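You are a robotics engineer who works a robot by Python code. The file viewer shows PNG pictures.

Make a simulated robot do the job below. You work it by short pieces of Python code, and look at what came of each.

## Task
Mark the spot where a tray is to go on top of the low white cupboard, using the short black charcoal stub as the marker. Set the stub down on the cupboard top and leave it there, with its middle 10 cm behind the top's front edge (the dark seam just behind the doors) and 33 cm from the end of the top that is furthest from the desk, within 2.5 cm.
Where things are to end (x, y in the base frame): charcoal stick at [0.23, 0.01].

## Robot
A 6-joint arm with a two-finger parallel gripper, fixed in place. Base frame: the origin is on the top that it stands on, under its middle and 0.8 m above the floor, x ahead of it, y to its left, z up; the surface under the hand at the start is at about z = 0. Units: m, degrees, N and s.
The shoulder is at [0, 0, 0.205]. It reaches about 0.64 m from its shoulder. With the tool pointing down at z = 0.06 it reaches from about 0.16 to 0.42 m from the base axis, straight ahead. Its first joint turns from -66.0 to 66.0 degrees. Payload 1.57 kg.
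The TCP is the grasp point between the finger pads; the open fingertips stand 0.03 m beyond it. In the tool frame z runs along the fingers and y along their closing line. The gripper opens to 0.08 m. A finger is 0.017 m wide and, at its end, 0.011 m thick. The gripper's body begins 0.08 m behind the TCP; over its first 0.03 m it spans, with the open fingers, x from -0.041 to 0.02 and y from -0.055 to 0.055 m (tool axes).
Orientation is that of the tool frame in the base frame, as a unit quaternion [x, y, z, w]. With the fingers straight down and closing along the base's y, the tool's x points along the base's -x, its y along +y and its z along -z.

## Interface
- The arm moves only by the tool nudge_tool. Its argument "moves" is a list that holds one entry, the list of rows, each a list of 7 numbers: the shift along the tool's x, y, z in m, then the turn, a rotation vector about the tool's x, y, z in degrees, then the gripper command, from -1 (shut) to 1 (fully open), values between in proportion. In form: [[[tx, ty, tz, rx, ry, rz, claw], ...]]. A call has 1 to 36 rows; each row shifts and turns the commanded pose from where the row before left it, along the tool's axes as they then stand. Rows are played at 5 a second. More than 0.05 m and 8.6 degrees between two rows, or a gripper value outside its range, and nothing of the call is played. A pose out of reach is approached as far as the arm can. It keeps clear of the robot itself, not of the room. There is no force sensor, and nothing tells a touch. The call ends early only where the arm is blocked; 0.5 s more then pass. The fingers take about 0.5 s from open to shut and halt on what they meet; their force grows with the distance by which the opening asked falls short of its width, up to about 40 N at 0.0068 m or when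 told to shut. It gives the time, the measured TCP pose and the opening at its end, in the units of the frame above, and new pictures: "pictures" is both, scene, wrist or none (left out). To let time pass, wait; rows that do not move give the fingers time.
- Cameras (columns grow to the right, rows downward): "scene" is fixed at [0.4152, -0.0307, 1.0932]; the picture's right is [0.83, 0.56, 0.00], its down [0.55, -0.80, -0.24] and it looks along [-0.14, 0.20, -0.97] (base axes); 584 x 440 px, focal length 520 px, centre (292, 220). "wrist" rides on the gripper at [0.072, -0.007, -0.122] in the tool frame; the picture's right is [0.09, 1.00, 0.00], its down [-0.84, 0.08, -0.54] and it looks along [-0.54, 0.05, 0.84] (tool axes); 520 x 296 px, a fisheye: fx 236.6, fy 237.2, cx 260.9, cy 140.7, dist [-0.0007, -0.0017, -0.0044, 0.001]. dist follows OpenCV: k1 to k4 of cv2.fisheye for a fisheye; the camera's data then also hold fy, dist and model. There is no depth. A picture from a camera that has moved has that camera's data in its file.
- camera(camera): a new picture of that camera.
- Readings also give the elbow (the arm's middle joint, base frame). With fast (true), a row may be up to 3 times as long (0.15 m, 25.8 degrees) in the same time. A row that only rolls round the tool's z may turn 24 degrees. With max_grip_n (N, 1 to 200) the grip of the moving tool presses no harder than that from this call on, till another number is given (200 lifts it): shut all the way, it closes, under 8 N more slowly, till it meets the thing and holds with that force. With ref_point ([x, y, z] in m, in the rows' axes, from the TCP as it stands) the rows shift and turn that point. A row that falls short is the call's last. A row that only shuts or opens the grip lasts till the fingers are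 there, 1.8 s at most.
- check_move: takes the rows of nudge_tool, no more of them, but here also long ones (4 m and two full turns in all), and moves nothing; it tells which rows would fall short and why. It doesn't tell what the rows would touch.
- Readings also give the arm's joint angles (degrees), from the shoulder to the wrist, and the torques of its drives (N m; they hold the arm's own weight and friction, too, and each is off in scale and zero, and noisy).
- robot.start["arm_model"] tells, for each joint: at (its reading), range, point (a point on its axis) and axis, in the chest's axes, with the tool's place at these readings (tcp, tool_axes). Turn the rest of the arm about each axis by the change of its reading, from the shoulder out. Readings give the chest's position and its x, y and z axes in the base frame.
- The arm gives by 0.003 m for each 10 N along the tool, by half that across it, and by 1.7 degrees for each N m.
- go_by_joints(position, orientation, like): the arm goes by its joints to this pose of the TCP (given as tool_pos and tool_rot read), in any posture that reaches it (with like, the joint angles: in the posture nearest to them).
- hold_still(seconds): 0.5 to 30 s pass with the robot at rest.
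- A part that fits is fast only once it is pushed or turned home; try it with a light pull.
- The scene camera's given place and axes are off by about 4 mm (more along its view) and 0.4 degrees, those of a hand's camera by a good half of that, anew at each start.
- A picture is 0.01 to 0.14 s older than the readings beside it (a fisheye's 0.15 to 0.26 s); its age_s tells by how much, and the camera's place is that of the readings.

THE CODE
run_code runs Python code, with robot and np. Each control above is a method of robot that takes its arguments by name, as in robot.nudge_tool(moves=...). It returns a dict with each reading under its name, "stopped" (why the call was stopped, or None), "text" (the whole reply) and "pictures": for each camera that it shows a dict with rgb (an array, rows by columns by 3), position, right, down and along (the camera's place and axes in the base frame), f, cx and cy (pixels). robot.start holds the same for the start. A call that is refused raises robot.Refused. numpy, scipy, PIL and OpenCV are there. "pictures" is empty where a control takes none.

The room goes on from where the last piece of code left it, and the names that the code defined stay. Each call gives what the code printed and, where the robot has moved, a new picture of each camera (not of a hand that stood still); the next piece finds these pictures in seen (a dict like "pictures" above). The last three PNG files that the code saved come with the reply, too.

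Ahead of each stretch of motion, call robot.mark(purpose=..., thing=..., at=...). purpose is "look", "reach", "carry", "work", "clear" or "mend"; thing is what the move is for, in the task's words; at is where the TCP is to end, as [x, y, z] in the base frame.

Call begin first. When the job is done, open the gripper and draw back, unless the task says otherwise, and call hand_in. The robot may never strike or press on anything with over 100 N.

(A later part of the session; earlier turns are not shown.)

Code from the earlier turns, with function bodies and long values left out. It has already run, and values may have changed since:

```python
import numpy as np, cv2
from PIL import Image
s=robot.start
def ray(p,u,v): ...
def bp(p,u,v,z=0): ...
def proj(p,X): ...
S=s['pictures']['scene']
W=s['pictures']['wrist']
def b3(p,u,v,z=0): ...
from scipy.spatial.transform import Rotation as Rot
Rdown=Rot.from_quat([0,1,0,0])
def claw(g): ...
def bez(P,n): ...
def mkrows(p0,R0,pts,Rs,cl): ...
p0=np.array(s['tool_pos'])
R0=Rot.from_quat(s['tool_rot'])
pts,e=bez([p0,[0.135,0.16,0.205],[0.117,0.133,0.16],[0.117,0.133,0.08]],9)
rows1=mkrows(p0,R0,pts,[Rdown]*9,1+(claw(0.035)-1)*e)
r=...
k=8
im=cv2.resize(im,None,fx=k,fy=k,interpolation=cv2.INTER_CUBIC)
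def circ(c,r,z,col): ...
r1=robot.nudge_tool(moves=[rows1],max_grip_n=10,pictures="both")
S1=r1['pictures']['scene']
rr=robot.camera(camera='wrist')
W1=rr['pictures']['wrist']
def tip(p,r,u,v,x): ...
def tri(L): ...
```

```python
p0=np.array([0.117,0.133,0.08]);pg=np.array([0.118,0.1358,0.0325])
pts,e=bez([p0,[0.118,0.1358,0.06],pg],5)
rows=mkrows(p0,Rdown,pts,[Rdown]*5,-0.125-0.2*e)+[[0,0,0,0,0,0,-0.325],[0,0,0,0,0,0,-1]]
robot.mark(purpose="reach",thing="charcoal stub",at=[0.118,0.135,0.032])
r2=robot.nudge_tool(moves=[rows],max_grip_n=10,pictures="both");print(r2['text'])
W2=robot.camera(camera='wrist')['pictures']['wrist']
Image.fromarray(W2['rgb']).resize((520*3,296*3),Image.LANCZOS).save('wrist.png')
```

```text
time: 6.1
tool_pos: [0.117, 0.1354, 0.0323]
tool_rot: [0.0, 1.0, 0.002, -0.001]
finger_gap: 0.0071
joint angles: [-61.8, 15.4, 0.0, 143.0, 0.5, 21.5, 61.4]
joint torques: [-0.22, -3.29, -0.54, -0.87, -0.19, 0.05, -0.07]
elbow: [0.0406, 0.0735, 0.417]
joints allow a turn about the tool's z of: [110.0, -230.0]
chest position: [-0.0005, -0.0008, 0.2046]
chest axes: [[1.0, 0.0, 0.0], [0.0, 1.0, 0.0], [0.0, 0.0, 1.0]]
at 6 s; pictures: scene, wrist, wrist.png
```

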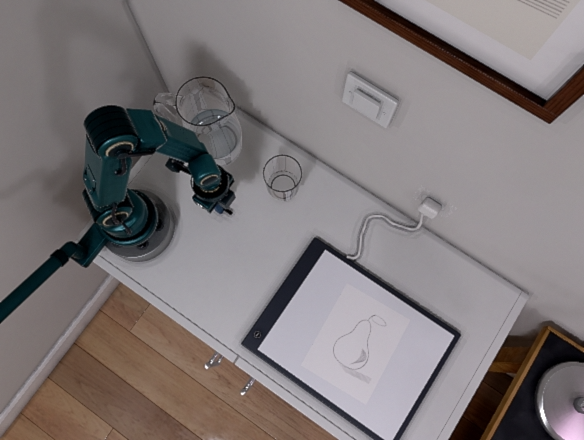

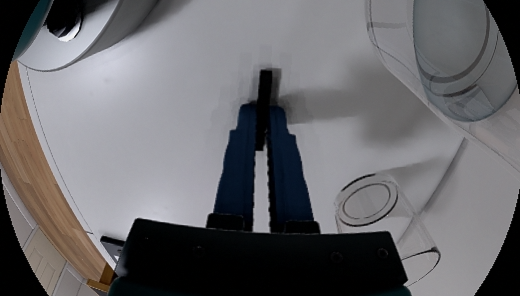

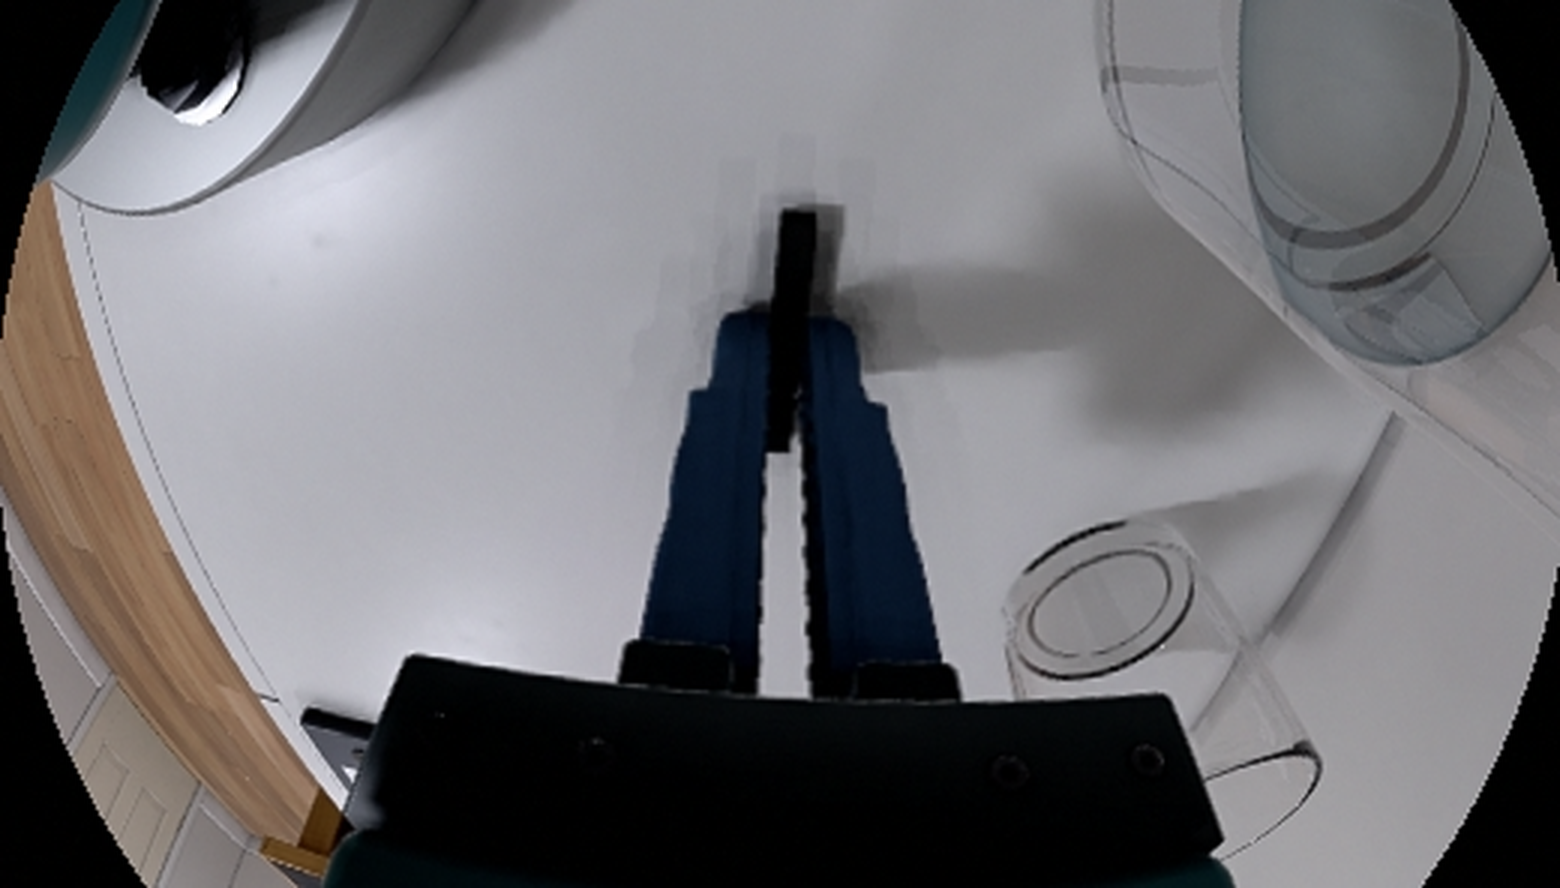

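```python
pt=np.array([0.2305,0.005,0.0323])
pts,e=bez([pg,pg+[0,0,0.07],[0.18,0.08,0.09],pt+[0,0,0.08],pt+[0,0,0.004]],13)
pts=np.vstack([pts[:-1],pt+[0,0,0.003],pt+[0,0,0.001],pt])
rows=mkrows(pg,Rdown,pts,[Rdown]*len(pts),[-1]*len(pts));print(pts.round(4))
ck=robot.check_move(moves=[rows]);print(ck['text'])
if 'every row is in reach' in ck['text']:
    robot.mark(purpose="carry",thing="charcoal stub",at=pt.tolist())
    r3=robot.nudge_tool(moves=[rows],pictures="both");print(r3['text'])
    W3=robot.camera(camera='wrist')['pictures']['wrist']
    Image.fromarray(W3['rgb']).resize((520*3,296*3),Image.LANCZOS).save('wrist.png')
```

```text
[[0.1181 0.1357 0.0359]
 [0.119  0.1349 0.0459]
 [0.1233 0.1308 0.0607]
 [0.134  0.1203 0.0755]
 [0.1498 0.1037 0.0855]
 [0.1679 0.0837 0.0907]
 [0.1864 0.0623 0.0918]
 [0.2036 0.0411 0.0885]
 [0.2178 0.0226 0.0795]
 [0.2266 0.0106 0.0647]
 [0.2298 0.006  0.0497]
 [0.2305 0.0051 0.0397]
 [0.2305 0.005  0.0353]
 [0.2305 0.005  0.0333]
 [0.2305 0.005  0.0323]]
every row is in reach
time: 9.4
tool_pos: [0.231, 0.0057, 0.0307]
tool_rot: [-0.001, 1.0, 0.002, -0.001]
finger_gap: 0.007
joint angles: [-11.3, 23.9, 0.0, 126.9, 0.4, 29.3, 11.0]
joint torques: [-0.22, -4.6, -0.56, -0.83, -0.26, 0.17, -0.03]
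elbow: [0.109, 0.0208, 0.4033]
joints allow a turn about the tool's z of: [160.0, -180.0]
chest position: [-0.0005, -0.0008, 0.2046]
chest axes: [[1.0, 0.0, 0.0], [0.0, 1.0, 0.0], [0.0, 0.0, 1.0]]
at 9 s; pictures: scene, wrist, wrist.png
```

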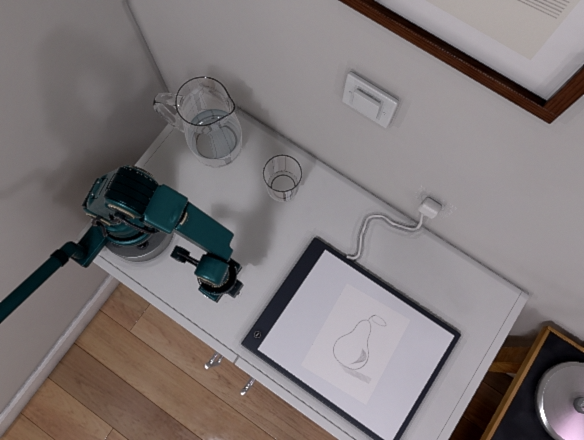

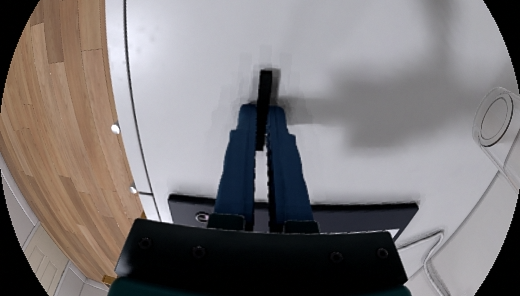

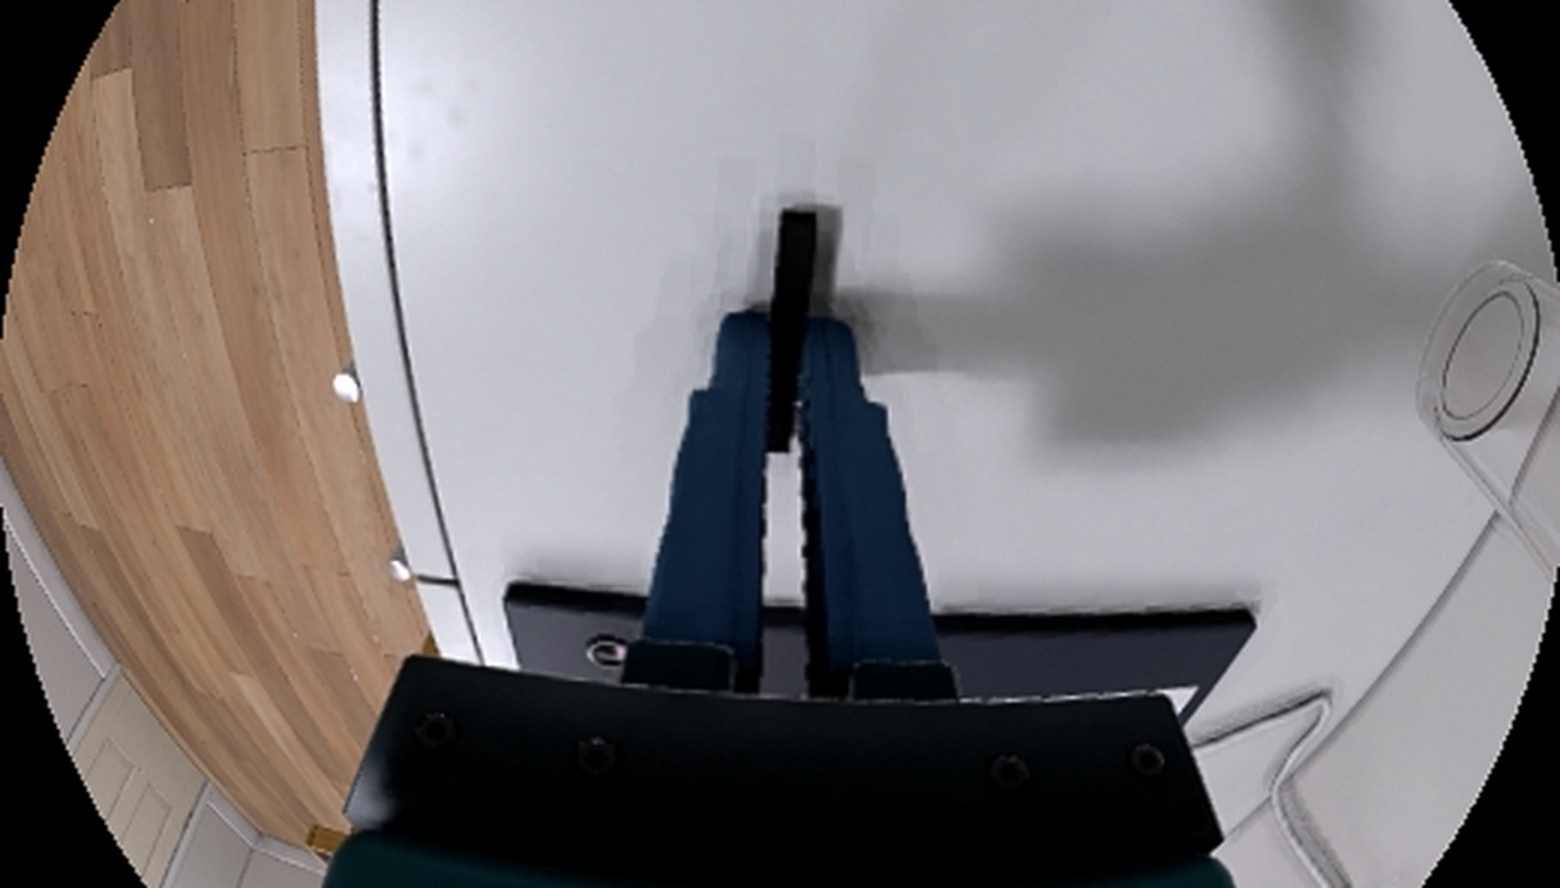

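```python
for n,(u,v) in dict(a=(798,210),b=(777,451),seam=(381,150),seam1=(402,350),seam2=(458,580)).items():
    print(n,b3(W3,u,v), b3(W3,u,v,0.008))
```

```text
a [0.2015 0.006  0.    ] [0.1993 0.0056 0.008 ]
b [0.2668 0.0071 0.    ] [0.2612 0.0067 0.008 ]
seam [ 0.1897 -0.0948  0.    ] [ 0.1881 -0.09    0.008 ]
seam1 [ 0.2441 -0.0961  0.    ] [ 0.2397 -0.0912  0.008 ]
seam2 [ 0.3301 -0.0951  0.    ] [ 0.3213 -0.0902  0.008 ]
at 9 s; pictures: none, as the robot has not moved
```

```python
pe=pt+[0,0,0.13]
pts,e=bez([pt,pe],7)
rows=[[0,0,0,0,0,0,-0.3],[0,0,0,0,0,0,-0.3]]+mkrows(pt,Rdown,pts,[Rdown]*7,np.minimum(1,-0.3+1.3*np.arange(1,8)/5))
robot.mark(purpose="clear",thing="charcoal stub",at=pe.tolist())
r4=robot.nudge_tool(moves=[rows],pictures="both");print(r4['text'])
W4=robot.camera(camera='wrist')['pictures']['wrist'];S4=robot.camera(camera='scene')['pictures']['scene']
Image.fromarray(W4['rgb']).resize((520*3,296*3),Image.LANCZOS).save('wrist.png')
Image.fromarray(S4['rgb']).resize((584*3,440*3),Image.LANCZOS).save('scene.png')
```

```text
time: 11.9
tool_pos: [0.2289, 0.0049, 0.1592]
tool_rot: [0.0, 1.0, 0.002, 0.0]
finger_gap: 0.0795
joint angles: [-11.0, 4.1, 0.0, 109.1, 0.2, 66.7, 11.0]
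joint torques: [0.19, -3.33, -0.6, -2.18, -0.39, 0.14, -0.11]
elbow: [0.0393, 0.009, 0.4306]
joints allow a turn about the tool's z of: [160.0, -180.0]
chest position: [-0.0005, -0.0008, 0.2046]
chest axes: [[1.0, 0.0, 0.0], [0.0, 1.0, 0.0], [0.0, 0.0, 1.0]]
at 12 s; pictures: scene, wrist, wrist.png, scene.png
```

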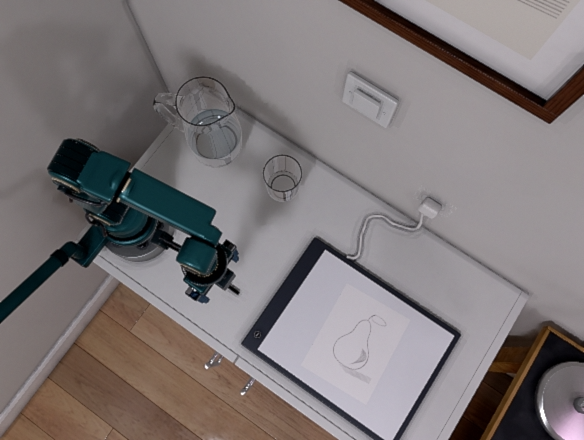

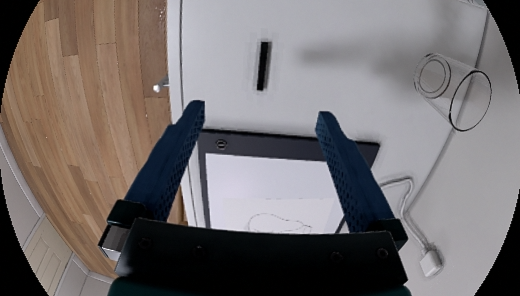

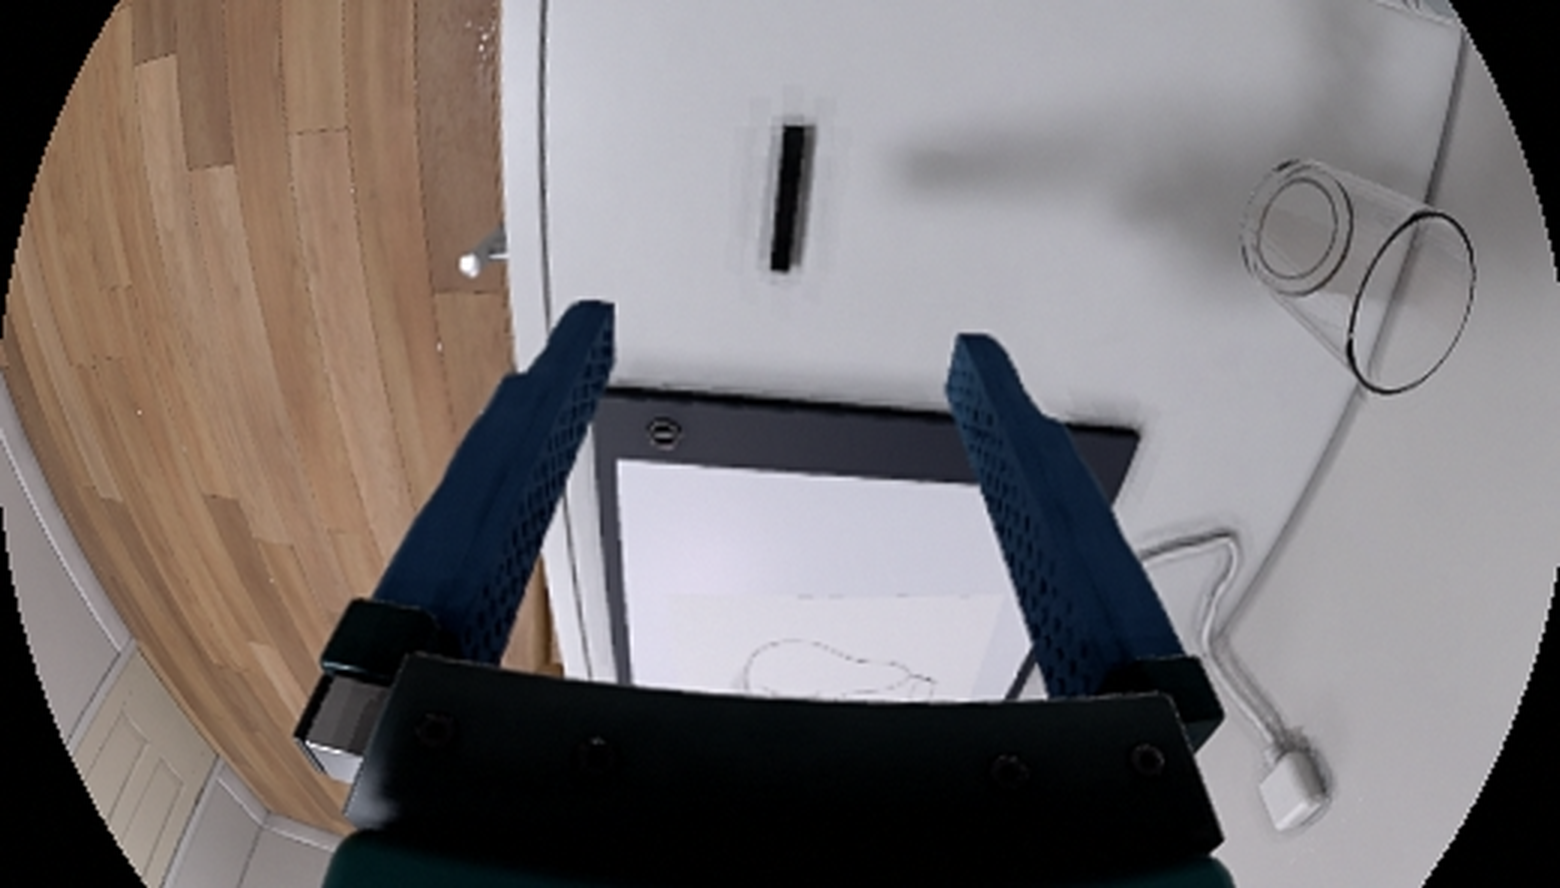

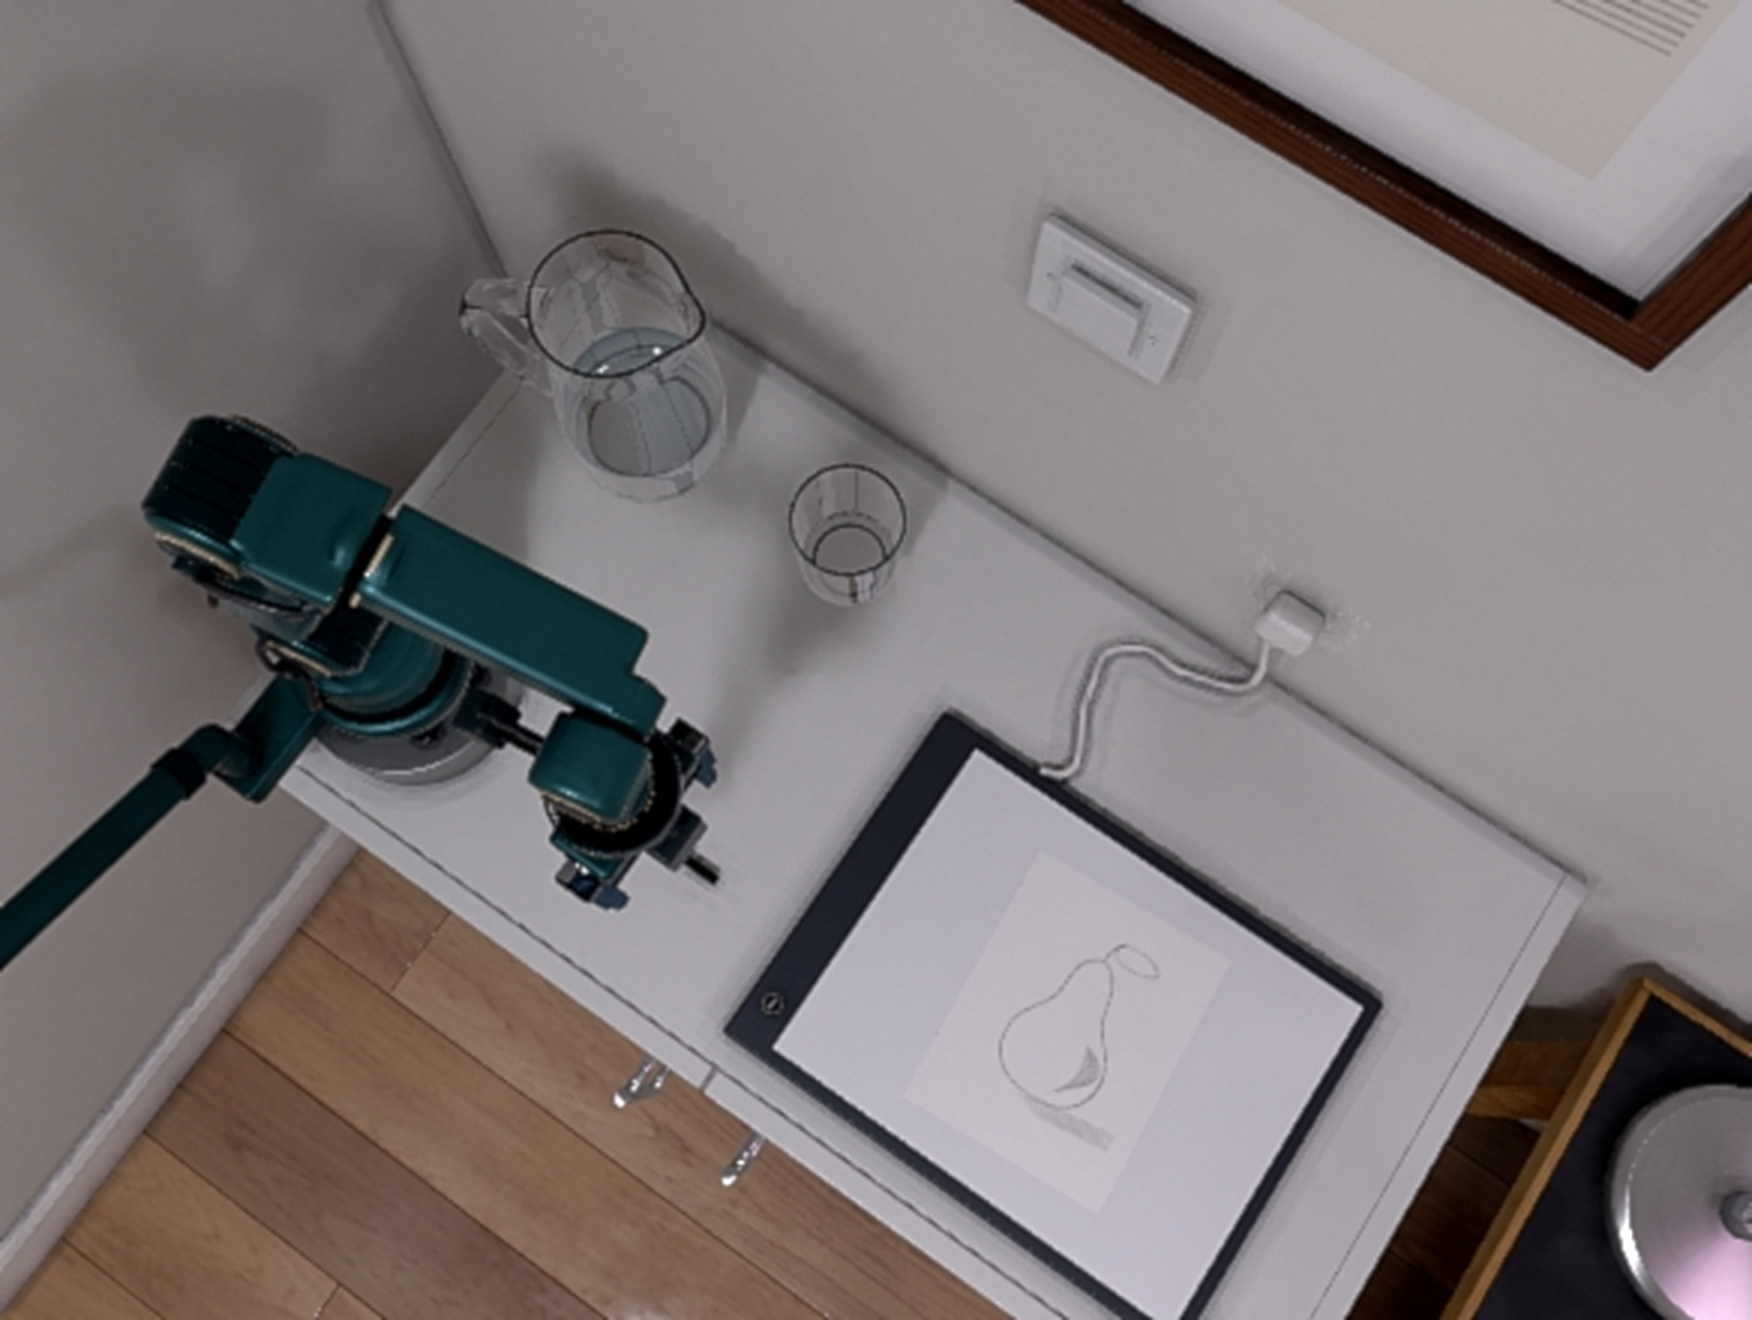

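```python
a=b3(W4,794,125,0.004);b=b3(W4,780,271,0.008);print(a,b,(a+b)/2,'seam',b3(W4,543,190))
print('scene stub end',b3(S4,716,879,0.004),'far end',b3(S4,455,432),b3(S4,415,483),'seam',b3(S4,600,985))
```

```text
[0.2003 0.006  0.004 ] [0.2607 0.0061 0.008 ] [0.2305  0.00605 0.006  ] seam [ 0.2335 -0.0961  0.    ]
scene stub end [0.2582 0.0006 0.004 ] far end [-0.0993  0.1614  0.    ] [-0.0988  0.1126  0.    ] seam [ 0.2342 -0.1032  0.    ]
at 12 s; pictures: none, as the robot has not moved
```

Request:
hand_in()

```text
Handed in.
```

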